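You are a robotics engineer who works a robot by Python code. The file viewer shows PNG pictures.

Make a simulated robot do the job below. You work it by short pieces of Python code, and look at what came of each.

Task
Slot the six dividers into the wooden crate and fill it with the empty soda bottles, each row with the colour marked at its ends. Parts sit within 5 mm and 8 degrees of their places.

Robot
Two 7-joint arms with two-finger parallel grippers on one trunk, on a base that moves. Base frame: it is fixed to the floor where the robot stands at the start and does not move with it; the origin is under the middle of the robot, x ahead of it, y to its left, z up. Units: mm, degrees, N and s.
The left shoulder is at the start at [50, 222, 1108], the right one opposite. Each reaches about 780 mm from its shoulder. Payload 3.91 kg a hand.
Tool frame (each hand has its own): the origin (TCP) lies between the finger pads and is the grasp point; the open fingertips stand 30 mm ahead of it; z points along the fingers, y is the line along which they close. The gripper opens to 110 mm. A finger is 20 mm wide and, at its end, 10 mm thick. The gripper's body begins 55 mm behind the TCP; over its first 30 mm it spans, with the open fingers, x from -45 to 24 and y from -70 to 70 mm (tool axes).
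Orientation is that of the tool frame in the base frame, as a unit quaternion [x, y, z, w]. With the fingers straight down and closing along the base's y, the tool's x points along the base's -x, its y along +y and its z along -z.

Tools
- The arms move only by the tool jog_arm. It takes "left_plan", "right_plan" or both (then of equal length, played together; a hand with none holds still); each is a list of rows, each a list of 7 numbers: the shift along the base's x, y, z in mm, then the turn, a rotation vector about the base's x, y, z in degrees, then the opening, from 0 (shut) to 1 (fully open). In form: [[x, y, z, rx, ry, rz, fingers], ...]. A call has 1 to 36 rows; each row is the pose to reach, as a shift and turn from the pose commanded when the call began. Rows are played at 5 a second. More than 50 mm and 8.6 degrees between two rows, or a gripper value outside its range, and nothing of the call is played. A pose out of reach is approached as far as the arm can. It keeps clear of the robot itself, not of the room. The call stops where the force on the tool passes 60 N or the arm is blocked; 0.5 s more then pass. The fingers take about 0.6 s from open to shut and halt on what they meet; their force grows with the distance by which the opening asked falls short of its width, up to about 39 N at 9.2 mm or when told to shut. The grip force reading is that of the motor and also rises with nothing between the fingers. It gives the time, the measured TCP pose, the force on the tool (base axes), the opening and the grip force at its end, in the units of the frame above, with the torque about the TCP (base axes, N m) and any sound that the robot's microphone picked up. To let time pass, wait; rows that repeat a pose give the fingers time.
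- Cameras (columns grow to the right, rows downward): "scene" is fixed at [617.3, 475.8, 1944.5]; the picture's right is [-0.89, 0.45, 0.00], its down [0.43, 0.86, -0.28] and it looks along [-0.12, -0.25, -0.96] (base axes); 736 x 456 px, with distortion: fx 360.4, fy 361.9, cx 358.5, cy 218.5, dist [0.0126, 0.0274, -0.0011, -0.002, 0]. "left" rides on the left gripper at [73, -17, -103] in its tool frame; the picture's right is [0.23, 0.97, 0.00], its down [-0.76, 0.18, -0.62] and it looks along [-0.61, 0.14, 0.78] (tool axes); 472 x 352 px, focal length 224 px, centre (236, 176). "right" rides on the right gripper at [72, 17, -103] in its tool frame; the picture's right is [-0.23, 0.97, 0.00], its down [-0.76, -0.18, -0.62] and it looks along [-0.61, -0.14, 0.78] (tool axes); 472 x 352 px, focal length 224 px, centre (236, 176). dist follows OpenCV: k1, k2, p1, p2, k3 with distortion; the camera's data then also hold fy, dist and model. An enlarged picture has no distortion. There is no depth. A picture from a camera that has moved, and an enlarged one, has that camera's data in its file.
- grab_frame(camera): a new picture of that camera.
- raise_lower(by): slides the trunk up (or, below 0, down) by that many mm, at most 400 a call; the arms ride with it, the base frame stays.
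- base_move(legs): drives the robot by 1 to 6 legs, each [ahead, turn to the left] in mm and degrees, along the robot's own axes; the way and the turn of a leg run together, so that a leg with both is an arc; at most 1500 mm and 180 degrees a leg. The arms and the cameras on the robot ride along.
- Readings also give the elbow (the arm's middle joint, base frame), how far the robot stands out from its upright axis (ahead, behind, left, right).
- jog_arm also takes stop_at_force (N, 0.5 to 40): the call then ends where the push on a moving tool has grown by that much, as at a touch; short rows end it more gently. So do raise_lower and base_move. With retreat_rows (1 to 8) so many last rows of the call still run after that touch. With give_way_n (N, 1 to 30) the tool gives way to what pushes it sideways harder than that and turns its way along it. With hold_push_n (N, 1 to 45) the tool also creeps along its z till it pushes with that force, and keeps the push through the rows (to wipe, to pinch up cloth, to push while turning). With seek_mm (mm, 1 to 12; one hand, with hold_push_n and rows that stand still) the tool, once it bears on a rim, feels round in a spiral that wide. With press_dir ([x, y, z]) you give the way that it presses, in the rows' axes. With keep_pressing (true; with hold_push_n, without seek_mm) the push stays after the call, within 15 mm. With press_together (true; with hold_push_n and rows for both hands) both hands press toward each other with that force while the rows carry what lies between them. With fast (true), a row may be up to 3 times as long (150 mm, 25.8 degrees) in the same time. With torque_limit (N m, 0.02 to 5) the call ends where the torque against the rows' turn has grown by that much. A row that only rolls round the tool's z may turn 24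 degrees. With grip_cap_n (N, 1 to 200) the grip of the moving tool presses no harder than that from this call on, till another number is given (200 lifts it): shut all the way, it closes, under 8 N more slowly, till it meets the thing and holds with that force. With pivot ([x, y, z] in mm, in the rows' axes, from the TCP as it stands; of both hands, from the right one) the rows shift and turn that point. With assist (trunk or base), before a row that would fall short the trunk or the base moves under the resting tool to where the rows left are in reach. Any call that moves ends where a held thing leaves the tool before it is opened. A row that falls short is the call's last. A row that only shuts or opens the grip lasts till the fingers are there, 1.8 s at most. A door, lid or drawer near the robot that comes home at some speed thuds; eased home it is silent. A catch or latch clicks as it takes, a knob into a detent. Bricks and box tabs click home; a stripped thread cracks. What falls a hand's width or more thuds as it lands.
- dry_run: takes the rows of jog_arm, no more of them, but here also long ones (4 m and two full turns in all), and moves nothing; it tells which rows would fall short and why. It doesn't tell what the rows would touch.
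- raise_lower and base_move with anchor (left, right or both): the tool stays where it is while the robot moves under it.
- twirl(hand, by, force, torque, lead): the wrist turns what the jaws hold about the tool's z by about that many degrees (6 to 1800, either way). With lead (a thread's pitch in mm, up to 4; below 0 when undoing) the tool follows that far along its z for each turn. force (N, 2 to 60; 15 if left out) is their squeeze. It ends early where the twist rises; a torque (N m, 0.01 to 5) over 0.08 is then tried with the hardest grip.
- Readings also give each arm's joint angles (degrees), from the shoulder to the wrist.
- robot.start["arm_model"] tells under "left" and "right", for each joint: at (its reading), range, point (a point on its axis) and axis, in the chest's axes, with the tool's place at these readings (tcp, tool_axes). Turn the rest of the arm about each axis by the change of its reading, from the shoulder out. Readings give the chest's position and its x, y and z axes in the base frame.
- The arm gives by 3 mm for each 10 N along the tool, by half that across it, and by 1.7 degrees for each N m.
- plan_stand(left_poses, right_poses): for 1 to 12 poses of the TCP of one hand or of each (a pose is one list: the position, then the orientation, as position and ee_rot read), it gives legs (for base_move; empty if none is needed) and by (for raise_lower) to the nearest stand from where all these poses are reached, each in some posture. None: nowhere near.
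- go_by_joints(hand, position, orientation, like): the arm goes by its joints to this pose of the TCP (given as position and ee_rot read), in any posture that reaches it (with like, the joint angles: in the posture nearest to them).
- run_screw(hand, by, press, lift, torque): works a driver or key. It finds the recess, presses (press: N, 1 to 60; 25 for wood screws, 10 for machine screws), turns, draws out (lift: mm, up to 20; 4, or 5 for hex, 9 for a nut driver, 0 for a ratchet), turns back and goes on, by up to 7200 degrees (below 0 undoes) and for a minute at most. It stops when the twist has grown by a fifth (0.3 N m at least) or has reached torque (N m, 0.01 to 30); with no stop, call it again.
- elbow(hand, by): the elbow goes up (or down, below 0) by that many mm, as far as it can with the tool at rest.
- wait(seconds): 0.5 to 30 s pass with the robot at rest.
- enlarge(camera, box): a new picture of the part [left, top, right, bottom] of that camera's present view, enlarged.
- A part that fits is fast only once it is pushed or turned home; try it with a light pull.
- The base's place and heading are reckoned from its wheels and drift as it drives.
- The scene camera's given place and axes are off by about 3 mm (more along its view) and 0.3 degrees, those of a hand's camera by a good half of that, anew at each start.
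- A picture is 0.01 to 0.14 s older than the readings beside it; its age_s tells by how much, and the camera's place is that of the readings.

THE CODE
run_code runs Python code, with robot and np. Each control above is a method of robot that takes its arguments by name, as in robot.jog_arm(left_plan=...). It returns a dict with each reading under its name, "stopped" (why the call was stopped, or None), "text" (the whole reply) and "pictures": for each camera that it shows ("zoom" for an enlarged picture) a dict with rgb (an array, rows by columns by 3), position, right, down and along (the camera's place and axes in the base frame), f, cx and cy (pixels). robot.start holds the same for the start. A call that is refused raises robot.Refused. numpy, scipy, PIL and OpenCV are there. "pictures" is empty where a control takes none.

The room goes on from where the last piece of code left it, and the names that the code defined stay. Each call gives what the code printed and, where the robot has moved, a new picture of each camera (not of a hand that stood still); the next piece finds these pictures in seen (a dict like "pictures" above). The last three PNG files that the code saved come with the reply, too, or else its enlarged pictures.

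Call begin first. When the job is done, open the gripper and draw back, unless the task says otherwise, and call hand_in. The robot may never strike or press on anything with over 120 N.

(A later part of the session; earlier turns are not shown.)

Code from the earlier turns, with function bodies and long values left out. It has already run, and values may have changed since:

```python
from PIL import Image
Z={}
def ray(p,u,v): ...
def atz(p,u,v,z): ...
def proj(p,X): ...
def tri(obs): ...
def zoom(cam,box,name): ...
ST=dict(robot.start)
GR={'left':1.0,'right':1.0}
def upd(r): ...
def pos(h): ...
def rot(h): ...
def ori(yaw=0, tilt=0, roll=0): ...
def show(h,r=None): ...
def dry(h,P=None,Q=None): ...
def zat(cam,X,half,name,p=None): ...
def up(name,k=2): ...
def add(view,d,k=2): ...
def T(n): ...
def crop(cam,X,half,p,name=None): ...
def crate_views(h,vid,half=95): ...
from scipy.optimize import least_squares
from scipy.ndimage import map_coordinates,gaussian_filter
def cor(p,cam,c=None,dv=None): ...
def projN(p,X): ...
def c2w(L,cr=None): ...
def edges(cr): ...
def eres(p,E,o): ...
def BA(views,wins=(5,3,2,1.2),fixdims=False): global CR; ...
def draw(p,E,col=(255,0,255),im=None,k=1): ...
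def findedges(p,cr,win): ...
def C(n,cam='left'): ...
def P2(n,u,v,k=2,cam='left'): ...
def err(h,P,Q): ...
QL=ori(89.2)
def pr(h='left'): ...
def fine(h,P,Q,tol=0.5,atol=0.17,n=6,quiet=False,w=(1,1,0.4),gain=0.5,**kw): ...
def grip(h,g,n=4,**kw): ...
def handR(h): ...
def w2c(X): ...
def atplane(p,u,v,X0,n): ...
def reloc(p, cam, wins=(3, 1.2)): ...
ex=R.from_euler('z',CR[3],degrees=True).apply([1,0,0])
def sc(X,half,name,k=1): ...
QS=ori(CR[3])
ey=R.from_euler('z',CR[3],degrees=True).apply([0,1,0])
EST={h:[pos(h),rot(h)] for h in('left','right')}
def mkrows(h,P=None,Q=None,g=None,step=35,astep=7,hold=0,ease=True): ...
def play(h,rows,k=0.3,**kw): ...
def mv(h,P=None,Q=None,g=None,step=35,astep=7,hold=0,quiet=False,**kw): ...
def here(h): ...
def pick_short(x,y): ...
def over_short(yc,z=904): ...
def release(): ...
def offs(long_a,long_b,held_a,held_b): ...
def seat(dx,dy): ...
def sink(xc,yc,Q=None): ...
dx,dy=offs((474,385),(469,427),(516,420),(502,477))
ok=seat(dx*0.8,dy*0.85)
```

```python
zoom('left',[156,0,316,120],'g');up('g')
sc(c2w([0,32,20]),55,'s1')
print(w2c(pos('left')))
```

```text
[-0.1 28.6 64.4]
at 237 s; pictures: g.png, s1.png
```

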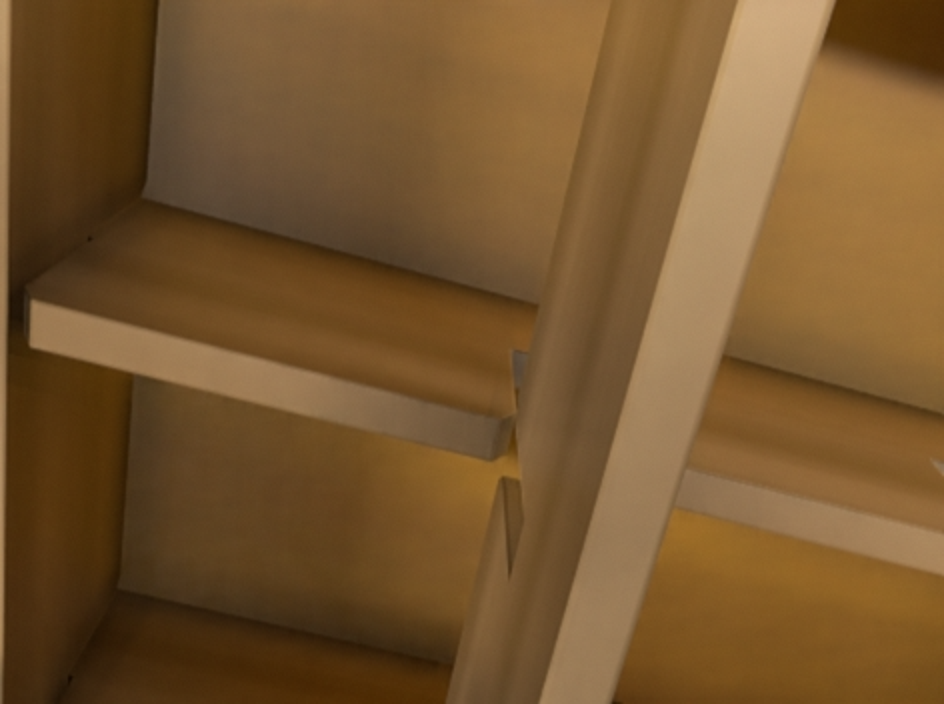

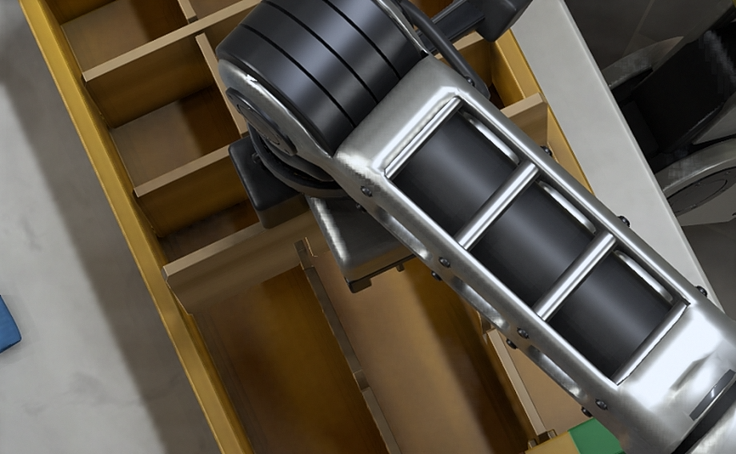

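```python
dx,dy=offs((500,417),(495,461),(516,420),(502,477))
ok=seat(1.0,dy);print(ok)
if ok:
    release()
    print(dry('left',[470.5,530.3,889],QL))
    pick_short(470.5,530.3)
    over_short(96.0)
```

```text
[-35.3  26.5  -4.3] [-30.3  27.1  -4.3] [-35.7  28.3  -2.9] [-29.   28.3  -2.9] shift -0.4 1.19
left t 239.6 p [567.3 190.4 883.7] rv [ 0.2  0.5 -0.9] F [1.2, -1.5, 0.5] T [-0.03, -0.06, 0.02] gap 4.4 gf 38.6 stop None
left t 242.4 p [567.6 189.5 826.2] rv [-0.3  0.2 -0.9] F [0.8, 1.0, -0.7] T [0.0, 0.04, 0.03] gap 4.4 gf 39.1 stop None
left t 244.2 p [567.3 189.3 815.7] rv [-0.3  0.1 -0.9] F [-0.4, -0.1, -0.4] T [-0.01, -0.07, -0.04] gap 4.4 gf 38.9 stop stopped in row 7 (left hand): the force on the tool changed by as much as was asked; the commanded pose now lies on the row's line, as far along as the tool got
    [  0.3  30.5 -16.3]
True
left t 245.4 p [567.3 189.4 815.7] rv [-0.3  0.1 -0.9] F [0.3, -0.9, -0.6] T [0.0, 0.03, 0.04] gap 19.5 gf 0.0 stop None
every row is in reach
left t 255.7 p [471.5 528.9 814.7] rv [ 0.  0. 89.] F [-0.7, 0.2, 0.5] T [-0.02, 0.01, 0.02] gap 4.6 gf 38.2 stop None
left t 258.7 p [471.  529.7 928.6] rv [ 0.1 -0.1 89. ] F [-0.6, -0.2, -0.9] T [-0.03, 0.01, -0.01] gap 4.6 gf 39.1 stop None
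[ 0.6 96.6 72. ] [ 0.2 96.2 72. ]
at 263 s; pictures: scene, left, g.png, s1.png
```

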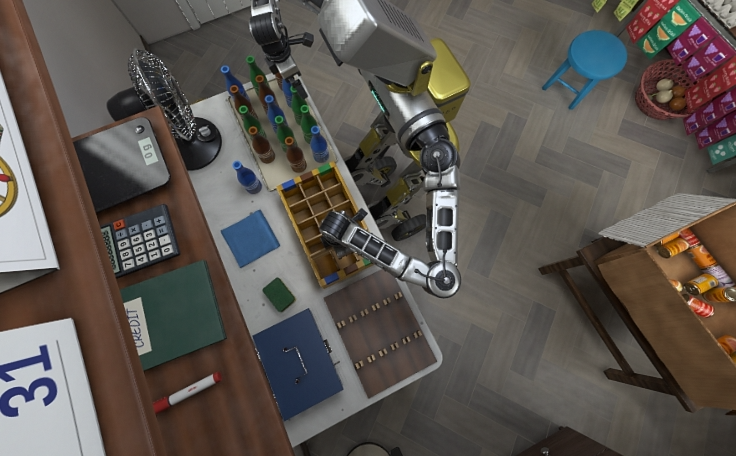

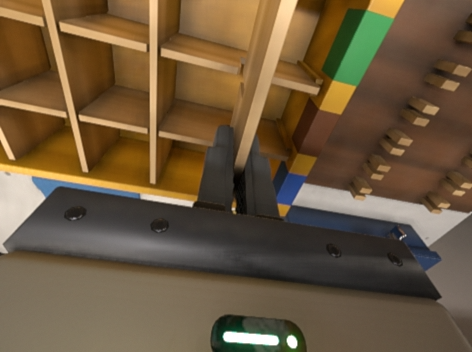

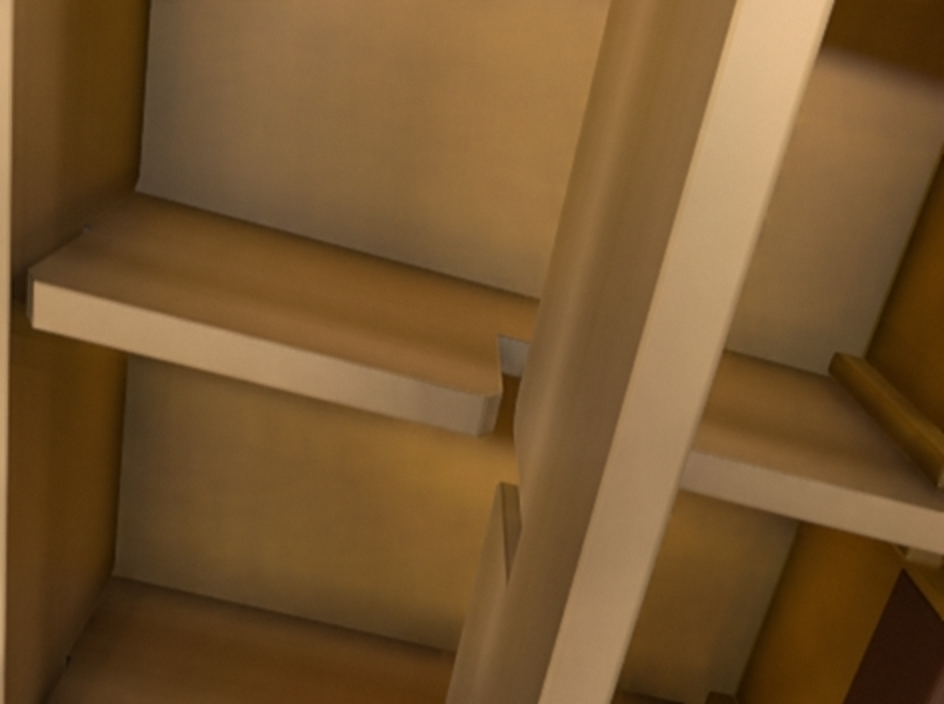

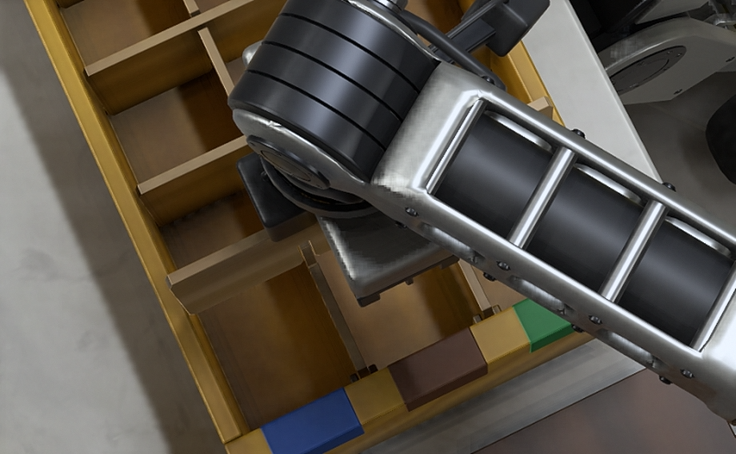

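```python
dx,dy=offs((484,395),(479,436),(514,425),(501,482))
assert abs(dx)<3 and abs(dy)<3
ok=seat((dx+0.9)*0.8,dy*0.7);print(ok)
if ok:
    release()
    mv('left',[560,170,960],ori(0,-12),g=0.0,hold=2)
    Z['grid']=robot.grab_frame(camera='left')['pictures']['left'];up('grid',3)
```

```text
[-34.8  91.7  -4.3] [-30.   92.2  -4.3] [-34.3  95.4   4.7] [-27.6  95.5   4.7] shift -1.43 -0.82
left t 266.0 p [566.9 255.2 884.5] rv [ 0.1 -0.3 -0.8] F [1.0, 0.6, 0.0] T [-0.02, 0.01, -0.02] gap 4.6 gf 39.1 stop None
left t 268.8 p [566.9 254.4 825.6] rv [ 0.2 -0.3 -0.5] F [0.3, 0.6, -0.7] T [-0.01, 0.03, -0.05] gap 4.6 gf 39.1 stop None
left t 270.8 p [567.6 255.2 817.1] rv [-0.1 -0.1 -0.3] F [0.0, 0.4, 0.1] T [0.0, 0.09, -0.02] gap 4.6 gf 39.2 stop stopped in row 7 (left hand): the force on the tool changed by as much as was asked; the commanded pose now lies on the row's line, as far along as the tool got
    [ -0.3  96.4 -14.9]
True
left t 271.9 p [567.6 255.2 817.1] rv [-0.1 -0.1 -0.3] F [-0.2, -0.5, 0.3] T [0.04, 0.0, 0.01] gap 18.5 gf 0.0 stop None
left t 275.1 p [560.4 167.8 959.5] rv [ 0.2 11.8 -0.5] F [-0.3, 0.2, -0.8] T [-0.01, -0.03, -0.02] gap 0.2 gf 27.6 stop None
at 275 s; pictures: scene, left, grid.png
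```

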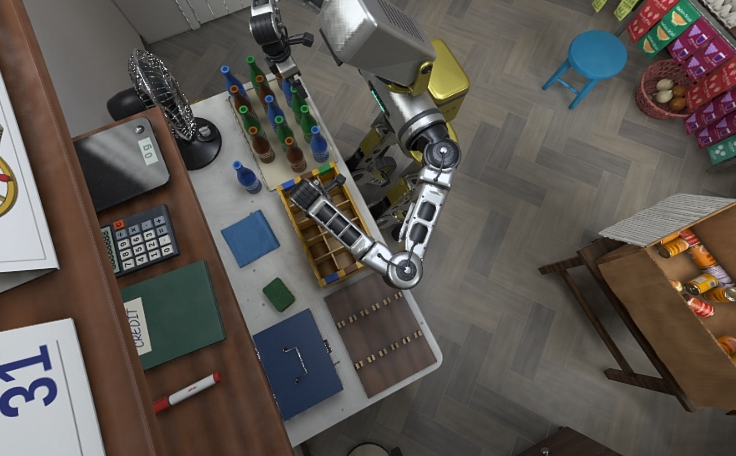

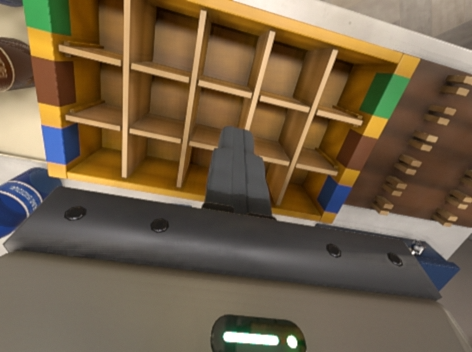

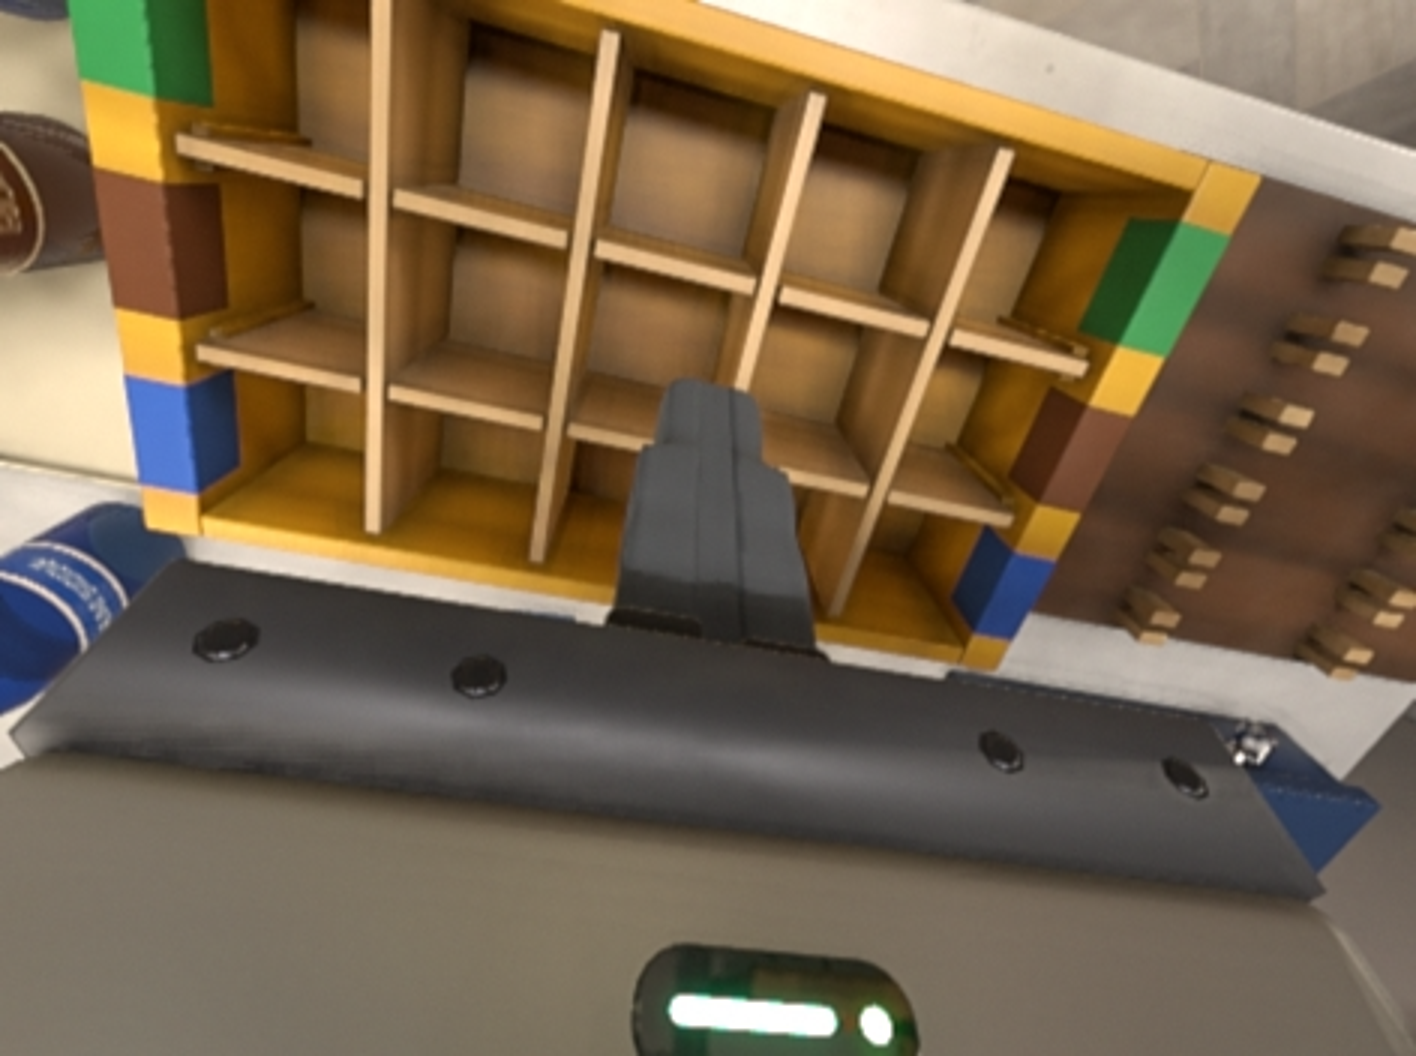

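```python
mv('left',[500,60,930],ori(-35,20),g=0.1,hold=2)
p=robot.grab_frame(camera='left')['pictures']['left'];Z['bl']=p;up('bl',3)
print(ST['left_joint angles'])
mv('right',[540,-240,1060],ori(0,-18),g=1,hold=3)
p=robot.grab_frame(camera='right')['pictures']['right'];Z['br']=p;up('br',3)
```

```text
left t 277.3 p [500.3  57.5 928.7] rv [ -6.  -19.4 -34.4] F [-0.2, 0.4, -0.1] T [-0.02, -0.02, 0.0] gap 11.0 gf 0.0 stop None
[80.9, 34.8, -81.3, 141.7, -110.9, 91.4, -110.1]
right t 278.6 p [ 539.3 -241.9 1060.7] rv [ 0.  18.2 -0.1] F [-0.5, 0.4, -0.4] T [-0.02, -0.01, 0.0] gap 109.6 gf 0.1 stop None
at 279 s; pictures: scene, right, left, bl.png, br.png
```

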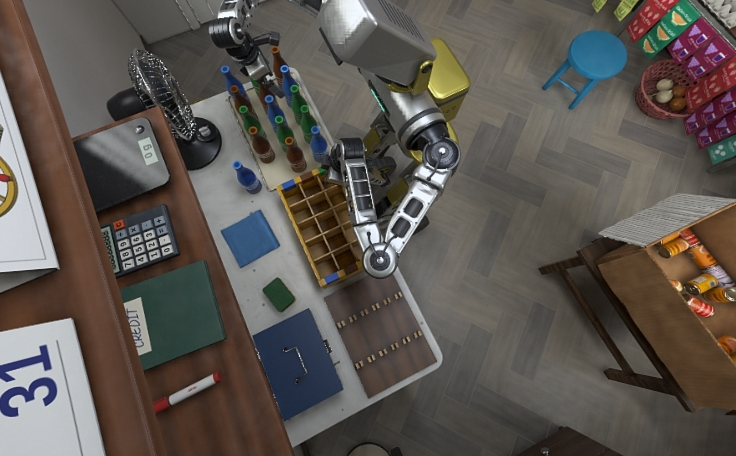

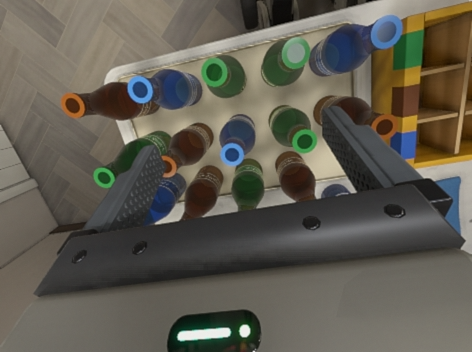

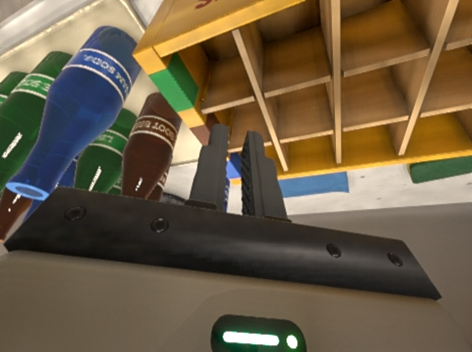

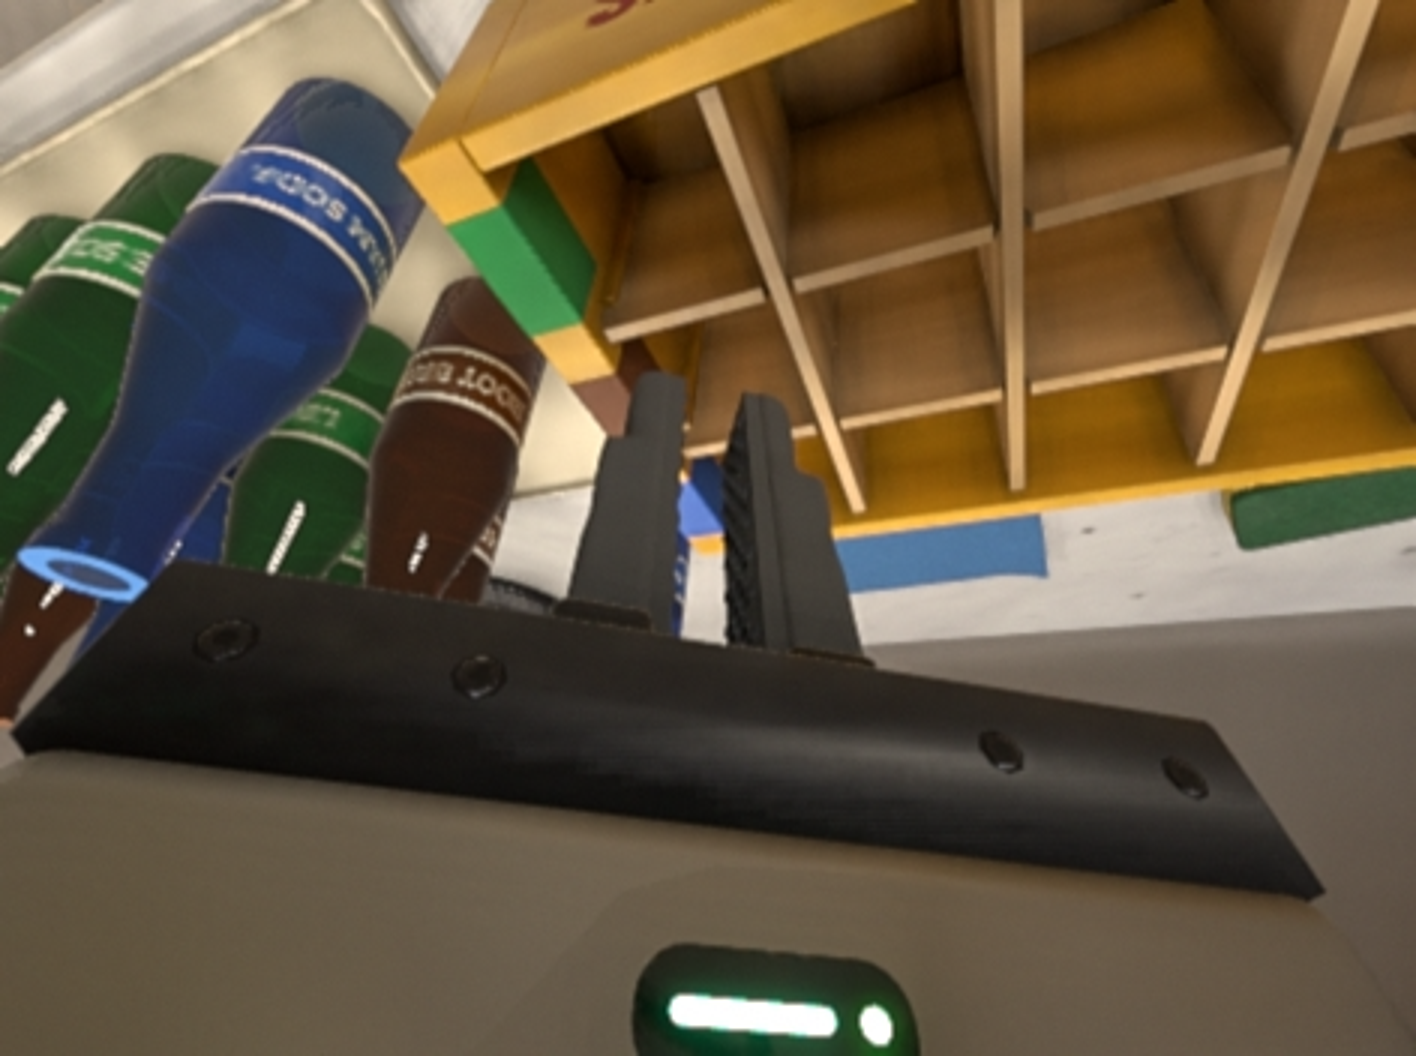

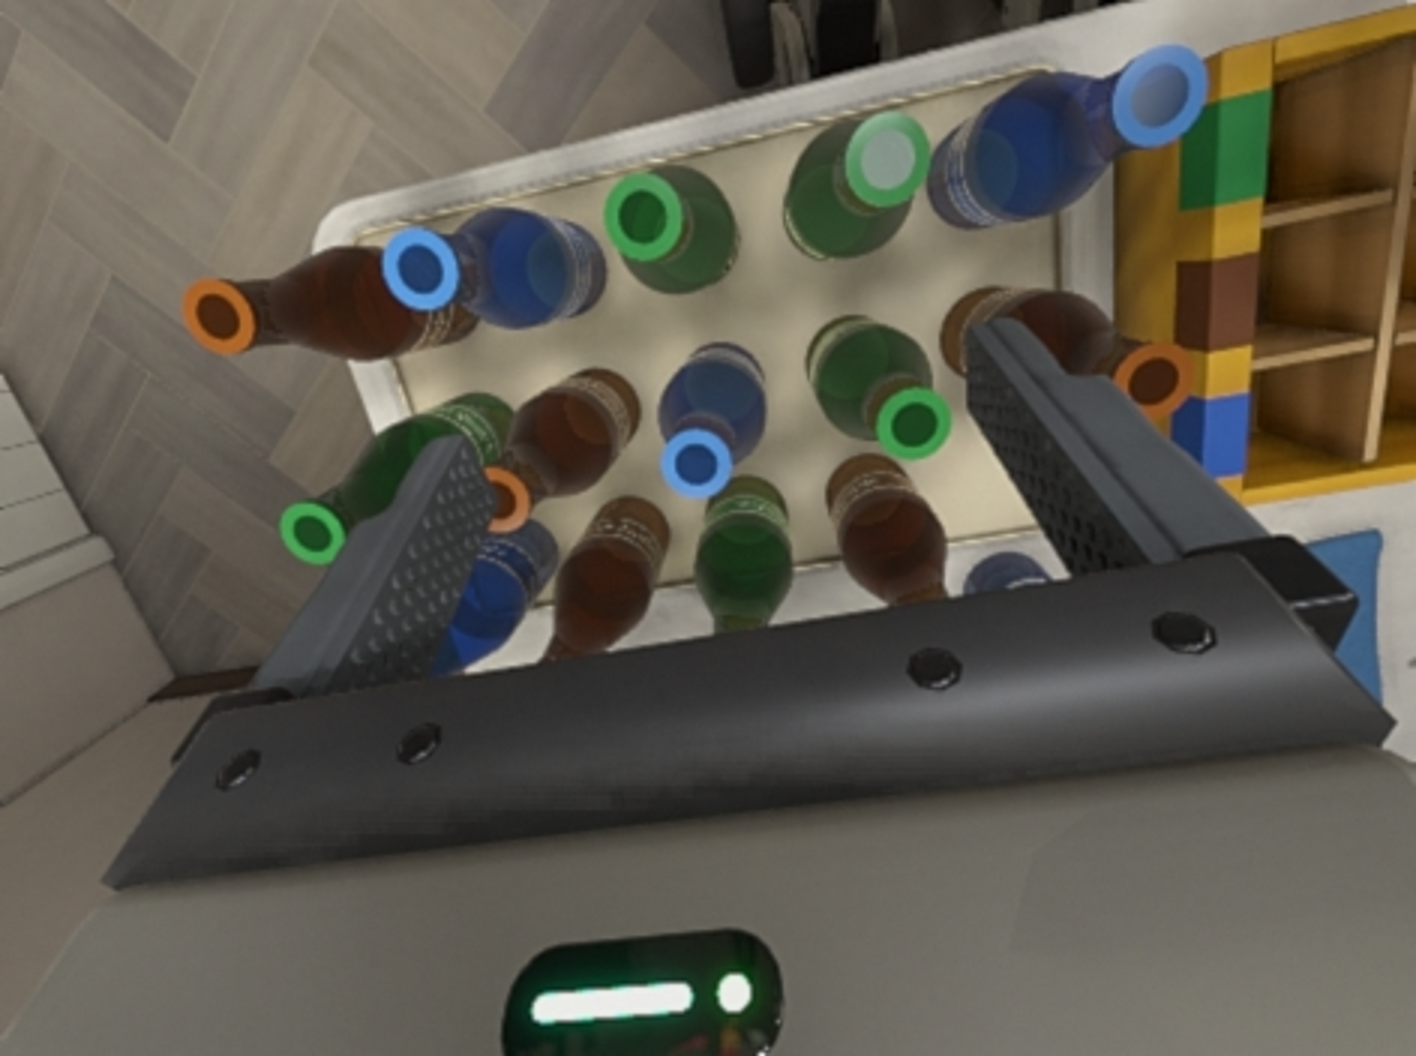

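```python
pairs={'b1':((481,253),(1159,95)),'g1':((452,194),(887,159)),'g3':((423,137),(643,216)),'b4':((396,81),(420,268)),'r5':((368,28),(219,316)),'r1':((408,285),(1154,379)),'g2':((379,225),(913,423)),'b3':((351,166),(696,463)),'g5':((298,55),(312,533))}
for n,(a,b) in pairs.items():
    print(n,tri([P2('bot',*a,1,'scene'),P2('br',*b,3,'right')]),atz(*P2('bot',*a,1,'scene'),930),atz(*P2('br',*b,3,'right'),930))
X,e=tri([P2('bl',83,572,3),P2('br',1159,95,3,'right')]);print(X,e)
def prof(p,u,v,X):
    o,d=ray(p,u,v);h=d[:2]/np.linalg.norm(d[:2]);t=((X[:2]-o[:2])@h)/np.linalg.norm(d[:2]);Y=o+t*d
    return round(float(Y[2]),1),round(float(np.linalg.norm(Y[:2]-X[:2])),1)
pl=C('bl')
print([prof(pl,u/3,v/3,X) for u,v in [(18,552),(50,520),(85,475),(115,400),(135,320),(160,250),(200,195),(240,150),(290,90)]])
print([prof(pl,u/3,v/3,X) for u,v in [(147,585),(165,555),(200,505),(260,435),(340,365),(375,305),(400,255)]])
```

```text
b1 (array([480. , -96.8, 934. ]), [0.6, 0.6]) [480.1 -99.1 930. ] [479.1 -94.7 930. ]
g1 (array([ 478.5, -178.4,  933.7]), [0.2, 0.2]) [ 478.2 -180.8  930. ] [ 477.9 -177.7  930. ]
g3 (array([ 477.6, -259.5,  935. ]), [0.4, 0.4]) [ 477.3 -263.2  930. ] [ 476.7 -260.2  930. ]
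b4 (array([ 476.2, -339.3,  938.4]), [0.1, 0.1]) [ 474.9 -346.1  930. ] [ 475.4 -343.3  930. ]
r5 (array([ 478.1, -405. ,  956.2]), [0.7, 0.7]) [ 475.1 -428.6  930. ] [ 474.5 -425.7  930. ]
r1 (array([567.2, -97.3, 933.2]), [0.6, 0.6]) [567.7 -99.3 930. ] [567.5 -95.5 930. ]
g2 (array([ 566.4, -179.7,  932.3]), [0.6, 0.6]) [ 566.9 -181.5  930. ] [ 566.4 -179.1  930. ]
b3 (array([ 565.1, -261.3,  934.3]), [0.7, 0.7]) [ 565.5 -264.9  930. ] [ 565.5 -261.6  930. ]
g5 (array([ 563.1, -426.5,  932.8]), [1.1, 1.1]) [ 563.2 -430.5  930. ] [ 563.4 -427.4  930. ]
[478.5 -96.1 932.1] [0.8, 0.8]
[(932.4, 13.1), (922.8, 11.7), (909.1, 11.3), (887.0, 15.2), (862.8, 21.8), (838.5, 26.9), (812.4, 27.8), (786.0, 27.2), (746.0, 27.0)]
[(930.3, 11.4), (921.5, 11.5), (905.1, 12.6), (877.7, 16.8), (841.8, 26.9), (811.0, 28.0), (782.7, 27.8)]
at 279 s; pictures: none, as the robot has not moved
```

```python
ZT=932.5
names={'b5':(227,82),'b4':(396,81),'b3':(351,166),'b1':(481,253),'b0':(258,353),'g5':(298,55),'g3':(423,137),'g1':(452,194),'g4':(277,196),'g2':(379,225),'r5':(368,28),'r3':(323,110),'r4':(252,138),'r2':(304,256),'r1':(408,285)}
def ringfit(p,X,r=12.3,wins=(4,2,1.2),fitz=False):
    X=np.array(X,float);img=gaussian_filter(p['rgb'].astype(float).max(2),0.7);H,W=img.shape
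    th=np.linspace(0,2*np.pi,40,endpoint=False);U=np.stack([np.cos(th),np.sin(th),0*th],1)
    for win in wins:
        rr=np.arange(r-win,r+win+.01,0.1)
        uv=projN(p,X+U[:,None]*rr[None,:,None])-0.5
        ok=(uv[...,0].min(1)>1)&(uv[...,0].max(1)<W-2)&(uv[...,1].min(1)>1)&(uv[...,1].max(1)<H-2)
        I=map_coordinates(img,[uv[...,1],uv[...,0]],order=3,prefilter=False)
        g=-np.gradient(I,axis=1)*10;m=g.argmax(1);gm=g.max(1)
        ok&=(gm>8)&(m>0)&(m<len(rr)-1)
        if ok.sum()<12: return None
        A=np.c_[U[ok,:2],np.ones(ok.sum())];b=rr[m[ok]]
        sol=least_squares(lambda x:A@x-b,[0,0,r],loss='cauchy',f_scale=0.3)
        X[:2]+=sol.x[:2]
    return X,sol.x[2],int((abs(sol.fun)<0.4).sum())
BP={}
pb=C('bot','scene')
mv('right',[640,-200,1070],ori(0,-15),g=1,hold=3);Z['br2']=robot.grab_frame(camera='right')['pictures']['right']
mv('right',[590,-370,1070],ori(0,-15),g=1,hold=3);Z['br3']=robot.grab_frame(camera='right')['pictures']['right']
for n,uv in names.items():
    X=atz(pb,uv[0]+.5,uv[1]+.5,ZT if n!='b0' else ZT-2);out=[]
    f=ringfit(pb,X);out.append(f)
    for v in('br','br2','br3'): out.append(ringfit(C(v,'right'),X+[0,1,0]))
    print(n,[None if o is None else (np.round(o[0][:2],1).tolist(),round(o[1],1),o[2]) for o in out])
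    good=[o[0] for o in out if o is not None and o[2]>=18 and abs(o[1]-12.3)<1]
    BP[n]=np.mean(good,0) if good else X
up('br2',2);up('br3',2)
```

```text
right t 280.3 p [ 640.4 -201.4 1069.4] rv [ 0.1 14.7  0. ] F [-0.2, -0.4, 0.5] T [-0.02, -0.01, 0.0] gap 109.6 gf 0.0 stop None
right t 282.4 p [ 589.8 -369.2 1070. ] rv [ 0.1 14.7  0. ] F [-0.1, -0.9, 0.1] T [-0.01, 0.01, 0.01] gap 109.6 gf 0.0 stop None
b5 [None, None, None, ([652.0, -426.8], np.float64(13.1), 12)]
b4 [None, None, None, None]
b3 [None, ([565.2, -261.2], np.float64(13.3), 15), None, None]
b1 [([480.0, -97.6], np.float64(13.3), 12), ([479.9, -96.0], np.float64(13.0), 14), None, None]
b0 [([743.7, -95.8], np.float64(12.4), 29), None, None, None]
g5 [None, None, None, None]
g3 [([477.7, -262.5], np.float64(13.3), 14), None, None, None]
g1 [([478.8, -180.2], np.float64(13.4), 14), None, None, None]
g4 [None, None, None, None]
g2 [([567.2, -181.1], np.float64(13.3), 20), None, ([566.3, -179.8], np.float64(13.2), 13), None]
r5 [None, None, None, None]
r3 [([564.9, -346.0], np.float64(13.4), 12), None, None, ([564.0, -343.4], np.float64(13.3), 15)]
r4 [([653.3, -347.0], np.float64(13.2), 31), None, None, ([651.2, -344.7], np.float64(12.4), 15)]
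r2 [([655.6, -182.3], np.float64(13.4), 14), None, ([653.9, -180.9], np.float64(13.3), 19), None]
r1 [([568.3, -98.8], np.float64(13.3), 22), None, None, None]
at 282 s; pictures: scene, right, br2.png, br3.png
```

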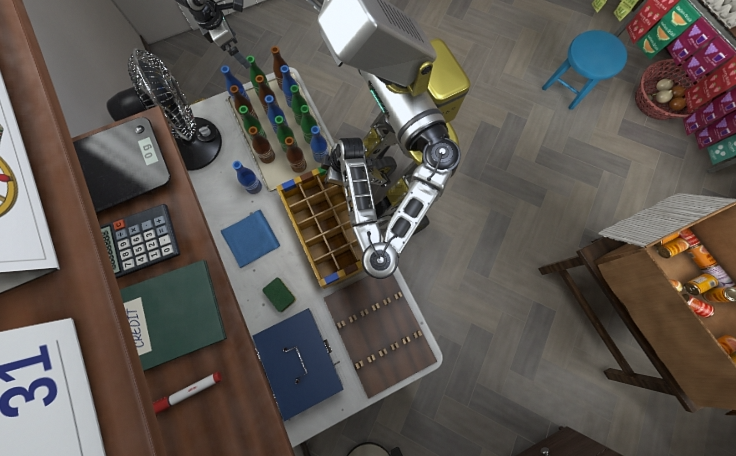

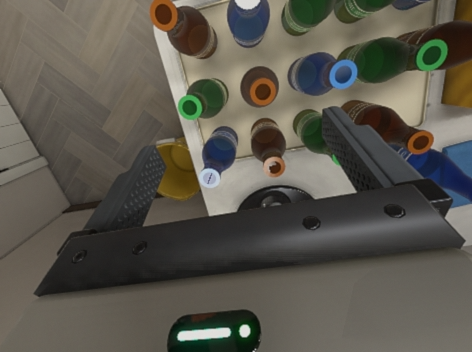

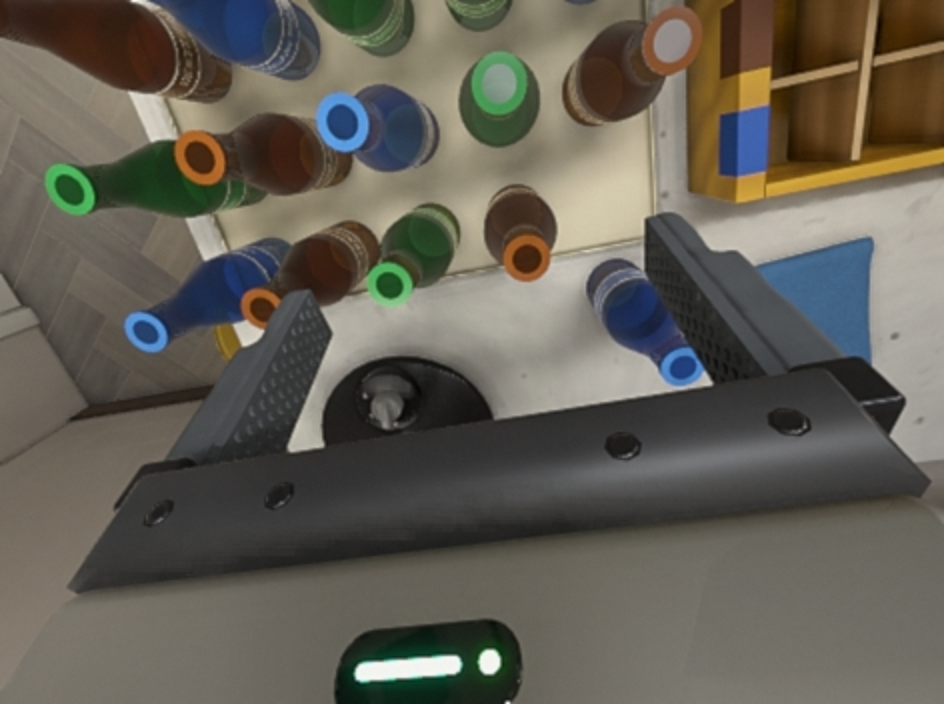

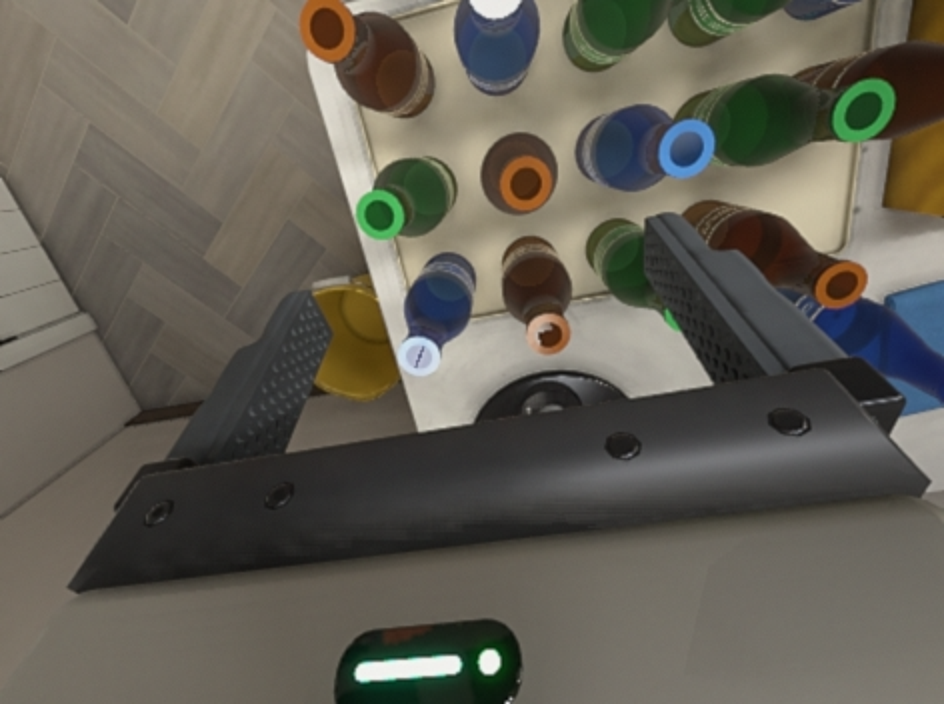

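```python
for n,uv in names.items():
    X=atz(pb,uv[0]+.5,uv[1]+.5,ZT if n!='b0' else ZT-2);out=[]
    out.append(ringfit(pb,X,13.4,(2.5,1.5)))
    for v in('br','br2','br3'): out.append(ringfit(C(v,'right'),X+[0,2,0],13.4,(3.5,2,1.5)))
    print(n,[None if o is None else (np.round(o[0][:2],1).tolist(),float(round(o[1],1)),o[2]) for o in out])
    good=[o[0] for o in out if o is not None and o[2]>=18 and abs(o[1]-13.4)<0.6]
    BP[n]=np.mean(good,0) if good else X
mv('right',[540,-300,1080],ori(0,45),g=1,hold=3);Z['fan']=robot.grab_frame(camera='right')['pictures']['right'];up('fan',2)
zoom('scene',[100,30,260,190],'fs')
```

```text
b5 [([652.2, -429.5], 13.5, 40), None, ([650.9, -427.0], 13.6, 40), ([651.6, -426.7], 13.5, 27)]
b4 [([476.5, -345.0], 13.5, 37), ([476.2, -342.3], 13.6, 37), None, None]
b3 [([566.0, -263.6], 13.6, 40), ([565.2, -261.2], 13.5, 39), ([565.2, -261.6], 13.5, 40), ([565.2, -260.9], 13.6, 40)]
b1 [([479.9, -97.6], 13.5, 40), ([479.6, -96.1], 13.4, 28), None, None]
b0 [([743.7, -95.8], 12.4, 30), None, ([744.3, -97.5], 13.4, 8), None]
g5 [([563.8, -428.5], 13.5, 40), ([563.0, -425.5], 13.6, 34), ([562.8, -425.9], 13.6, 39), ([563.4, -426.4], 14.3, 16)]
g3 [([477.7, -262.4], 13.4, 40), ([477.2, -260.1], 13.5, 22), None, None]
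g1 [([478.8, -180.1], 13.5, 40), ([478.4, -178.0], 13.7, 30), None, None]
g4 [([654.4, -264.7], 13.5, 40), None, ([653.0, -262.9], 13.6, 22), None]
g2 [([567.2, -181.2], 13.4, 40), ([566.1, -179.6], 13.2, 17), ([566.2, -179.7], 13.5, 39), ([566.2, -178.5], 13.6, 34)]
r5 [([475.3, -427.4], 13.5, 37), ([474.8, -424.3], 13.6, 34), None, ([474.5, -424.8], 13.8, 15)]
r3 [([564.9, -346.0], 13.5, 40), ([564.1, -343.6], 13.6, 24), ([563.9, -343.8], 13.6, 31), ([564.1, -343.4], 13.5, 40)]
r4 [([653.3, -347.0], 13.3, 40), None, ([652.1, -344.8], 13.6, 20), ([651.8, -344.7], 12.9, 14)]
r2 [([655.6, -182.3], 13.4, 40), None, ([653.8, -180.9], 13.2, 19), ([654.4, -179.5], 13.5, 24)]
r1 [([568.3, -98.8], 13.4, 40), ([567.5, -97.0], 13.5, 15), ([567.2, -97.9], 13.6, 27), None]
  !! off by [ 4.8 -4.   1.7] [-0.3  3.4  0.1]
right t 284.6 p [ 544.8 -304.  1081.7] rv [ -0.2 -41.6   0.2] F [0.0, -0.6, -0.4] T [-0.01, 0.0, 0.03] gap 109.6 gf 0.1 stop None
at 285 s; pictures: scene, right, fan.png, fs.png
```

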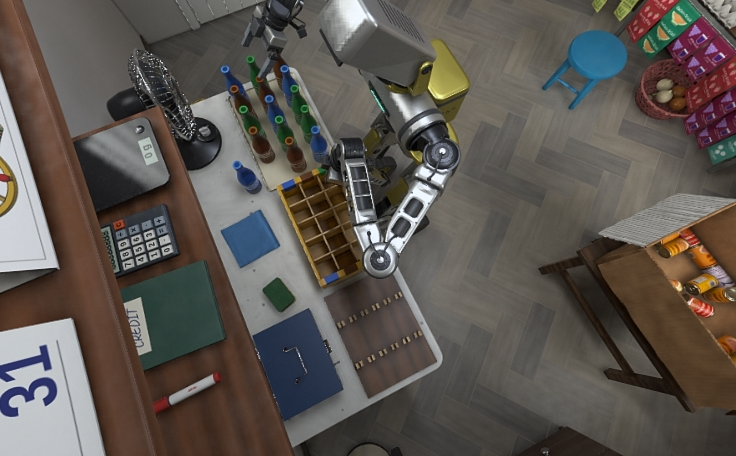

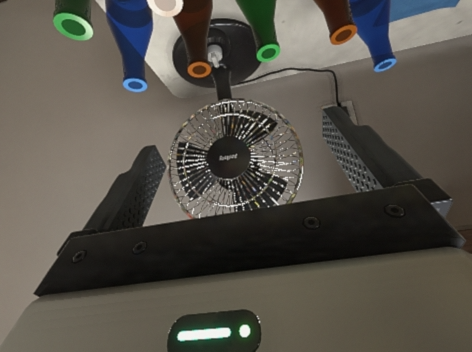

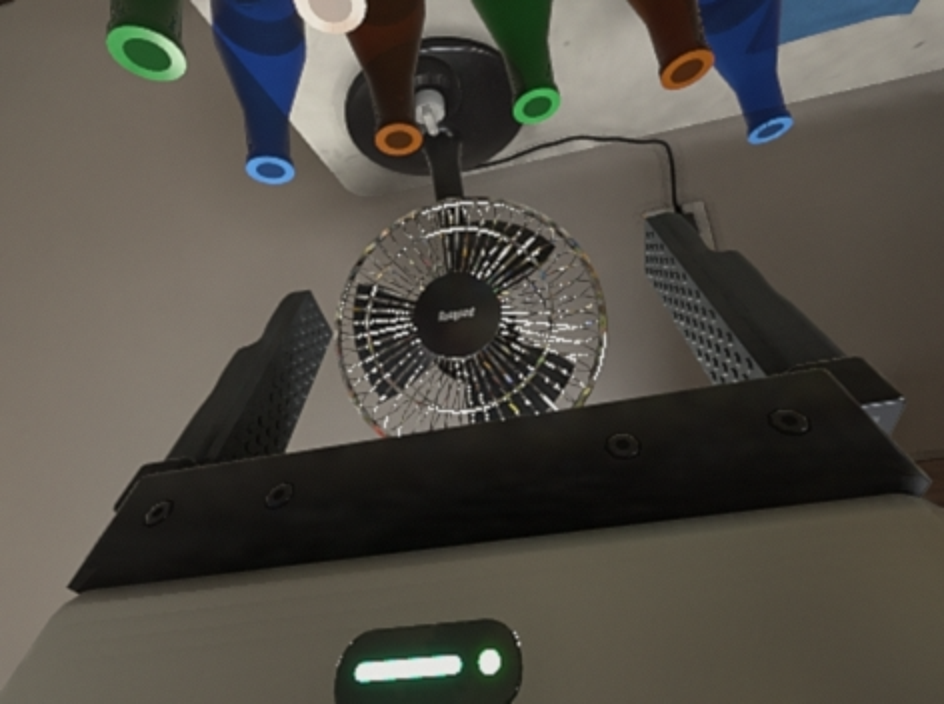

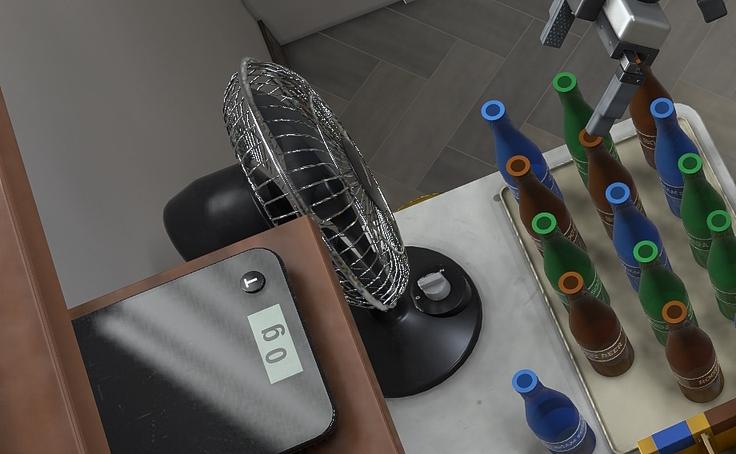

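```python
print('fan hub',tri([P2('fan',456,315,2,'right'),P2('fs',368,180,1,'scene')]))
print('b0',tri([P2('fan',770,129,2,'right'),P2('fs',524,381,1,'scene'),P2('br2',681,366,2,'right')]))
mv('right',[450,-380,1070],ori(0,0),g=0.5,hold=1)
mv('left',[500,60,1020],ori(0,0),g=0.5,hold=1)
def cell(row,j): return c2w([{'g':-65.1,'r':0,'b':65.1}[row],j*65.3-0.3,0])
def drypath(h,W):
    p0,r0=EST[h];rows=[]
    for P,Q in W: rows.append([*map(float,np.array(P)-p0),*map(float,(Q*r0.inv()).as_rotvec(degrees=True)),GR[h]])
    return robot.dry_run(**{h+'_plan':rows})['text']
def route(n,j,Qa,Qb,zc=1045):
    b=BP[n];c=cell(n[0],j)
    return [([b[0],b[1],1000],Qa),([b[0],b[1],933],Qa),([b[0],b[1],zc],Qa),([c[0],c[1],zc],Qb),([c[0],c[1],935],Qb)]
for n,j in [('b1',2),('r1',2),('g1',2),('g2',1),('r2',1),('b0',1)]:
    for t in(0,15):
        print(n,t,drypath('left',route(n,j,ori(-25,t),ori(0,t)))[:230])
```

```text
fan hub (array([ 798.9, -349.2, 1001.3]), [3.2, 3.2])
b0 (array([743.5, -97.5, 926.7]), [0.3, 1.4, 1.1])
right t 289.1 p [ 449.7 -380.3 1070.8] rv [ 0.3  0.3 -0.2] F [-0.4, 0.2, -0.1] T [-0.01, 0.01, 0.01] gap 55.2 gf 0.2 stop None
left t 290.7 p [ 500.4   60.4 1019.9] rv [-0.1  0.2 -0.1] F [0.3, -0.2, -0.7] T [0.01, 0.0, 0.01] gap 55.3 gf 0.0 stop None
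b1 0 every row is in reach
b1 15 every row is in reach
r1 0 every row is in reach
r1 15 every row is in reach
g1 0 every row is in reach
g1 15 left hand would fall short: row 5 (row 5: joint 4 at its end (1 is at the shoulder); short by 37.0 mm and 0.0 degrees; the last pose is in reach with the trunk moved by -50.0 mm; with assist the robot looks for a place from which 
g2 0 every row is in reach
g2 15 left hand would fall short: row 5 (row 5: joint 4 at its end (1 is at the shoulder); short by 73.0 mm and 0.0 degrees; the last pose is in reach with the trunk moved by -100.0 mm; with assist the robot looks for a place from which
r2 0 left hand would fall short: row 1, 2, 3 (row 1: joint 2 at its end (1 is at the shoulder); short by 14.0 mm and 1.0 degrees; another posture of the arm reaches the last pose; with assist the robot looks for a place from which the 
r2 15 every row is in reach
b0 0 left hand would fall short: row 1, 3 (row 1: joint 2 at its end (1 is at the shoulder); short by 7.0 mm and 1.0 degrees; another posture of the arm reaches the last pose; with assist the robot looks for a place from which the rows
b0 15 every row is in reach
at 291 s; pictures: scene, right, left
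```

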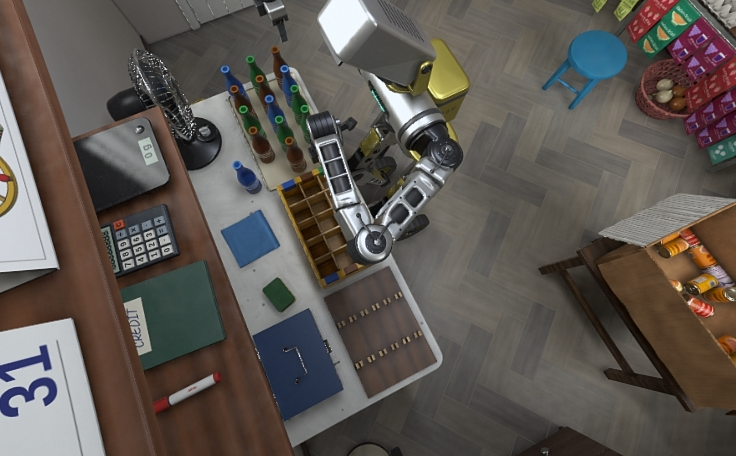

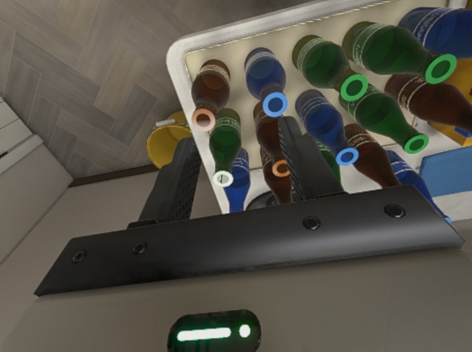

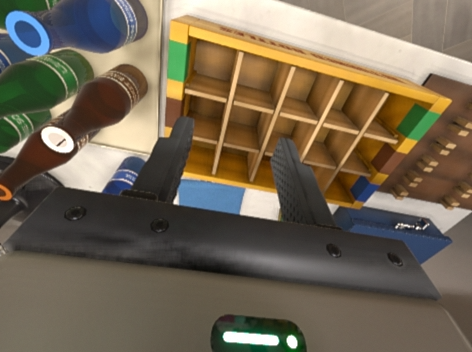

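```python
BP['b0']=np.array([743.5,-97.5,926.7])
def ringlook(h,X,name='g',wins=(4,2,1.3),half=60):
    p=robot.grab_frame(camera=h)['pictures'][h]
    z=crop(h,X,half,p,name)
    if z is None: return None
    pc=cor(z,h);f=ringfit(pc,X,13.5,wins)
    if f is not None and name:
        th=np.linspace(0,2*np.pi,25);c=f[0]+13.5*np.stack([np.cos(th),np.sin(th),0*th],1)
        Image.fromarray(draw(pc,list(zip(c[:-1],c[1:]))[::2])).save(name+'.png')
    return f
HELD={}
def pick_bottle(h,n,Q,zc=1045,lift=True):
    b=BP[n].copy()
    mv(h,[b[0],b[1],b[2]+75],Q,g=0.5,step=35,quiet=True)
    mv(h,[b[0],b[1],b[2]+48],Q,step=14,hold=2,quiet=True)
    f=ringlook(h,b)
    if f is None or f[2]<16 or abs(f[1]-13.5)>0.8 or np.linalg.norm(f[0]-b)>5: raise Exception(('ring',f))
    d=f[0]-pos(h);print(n,'ring',f[0],round(f[1],1),f[2],'rel',d)
    G=here(h)+d;G[2]=b[2]+1
    mv(h,G,Q,step=10,stop_at_force=5,quiet=True)
    if ST['stopped']: raise Exception('touch')
    mv(h,G,Q,g=0.3,hold=2,quiet=True)
    f=ringlook(h,[*pos(h)[:2],b[2]],wins=(3,2,1.3))
    if f is not None: print('  before closing rel',f[0]-pos(h),round(f[1],1),f[2])
    mv(h,G,Q,g=0.0,hold=4)
    HELD[h]=dict(n=n,Q=Q,dz=G[2]-b[2])
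    if not 20<ST[h+'_finger_gap']<30: raise Exception('gap')
    if not lift: return
    mv(h,G+[0,0,14],None,step=7,hold=2)
    mv(h,[G[0],G[1],zc],None,step=25,hold=1)
pick_bottle('left','b1',ori(0))
f=ringlook('left',pos('left')-[0,0,1],'g2',wins=(3,2,1.3));print(f[0]-pos('left'),f[1:])
```

```text
b1 ring [479.2 -95.3 932.5] 13.5 39 rel [ -1.7   0.2 -48.6]
  before closing rel [ 1.1  0.3 -0.6] 13.6 33
left t 297.8 p [477.9 -96.9 933.1] rv [ 0.   0.1 -0.2] F [0.1, 0.2, 0.4] T [-0.03, -0.03, -0.01] gap 26.6 gf 38.5 stop None
left t 299.1 p [478.2 -96.3 946.3] rv [ 0.   0.1 -0.2] F [-0.4, -0.4, -3.3] T [0.02, -0.01, -0.01] gap 26.6 gf 39.1 stop None
left t 300.5 p [ 477.9  -97.  1046.3] rv [ 0.   0.1 -0.2] F [-0.6, 0.3, -3.2] T [0.03, 0.01, -0.01] gap 26.6 gf 39.3 stop None
[ 1.5  0.7 -1. ] (np.float64(13.460501163231735), 28)
at 300 s; pictures: scene, left, g.png, g2.png
```

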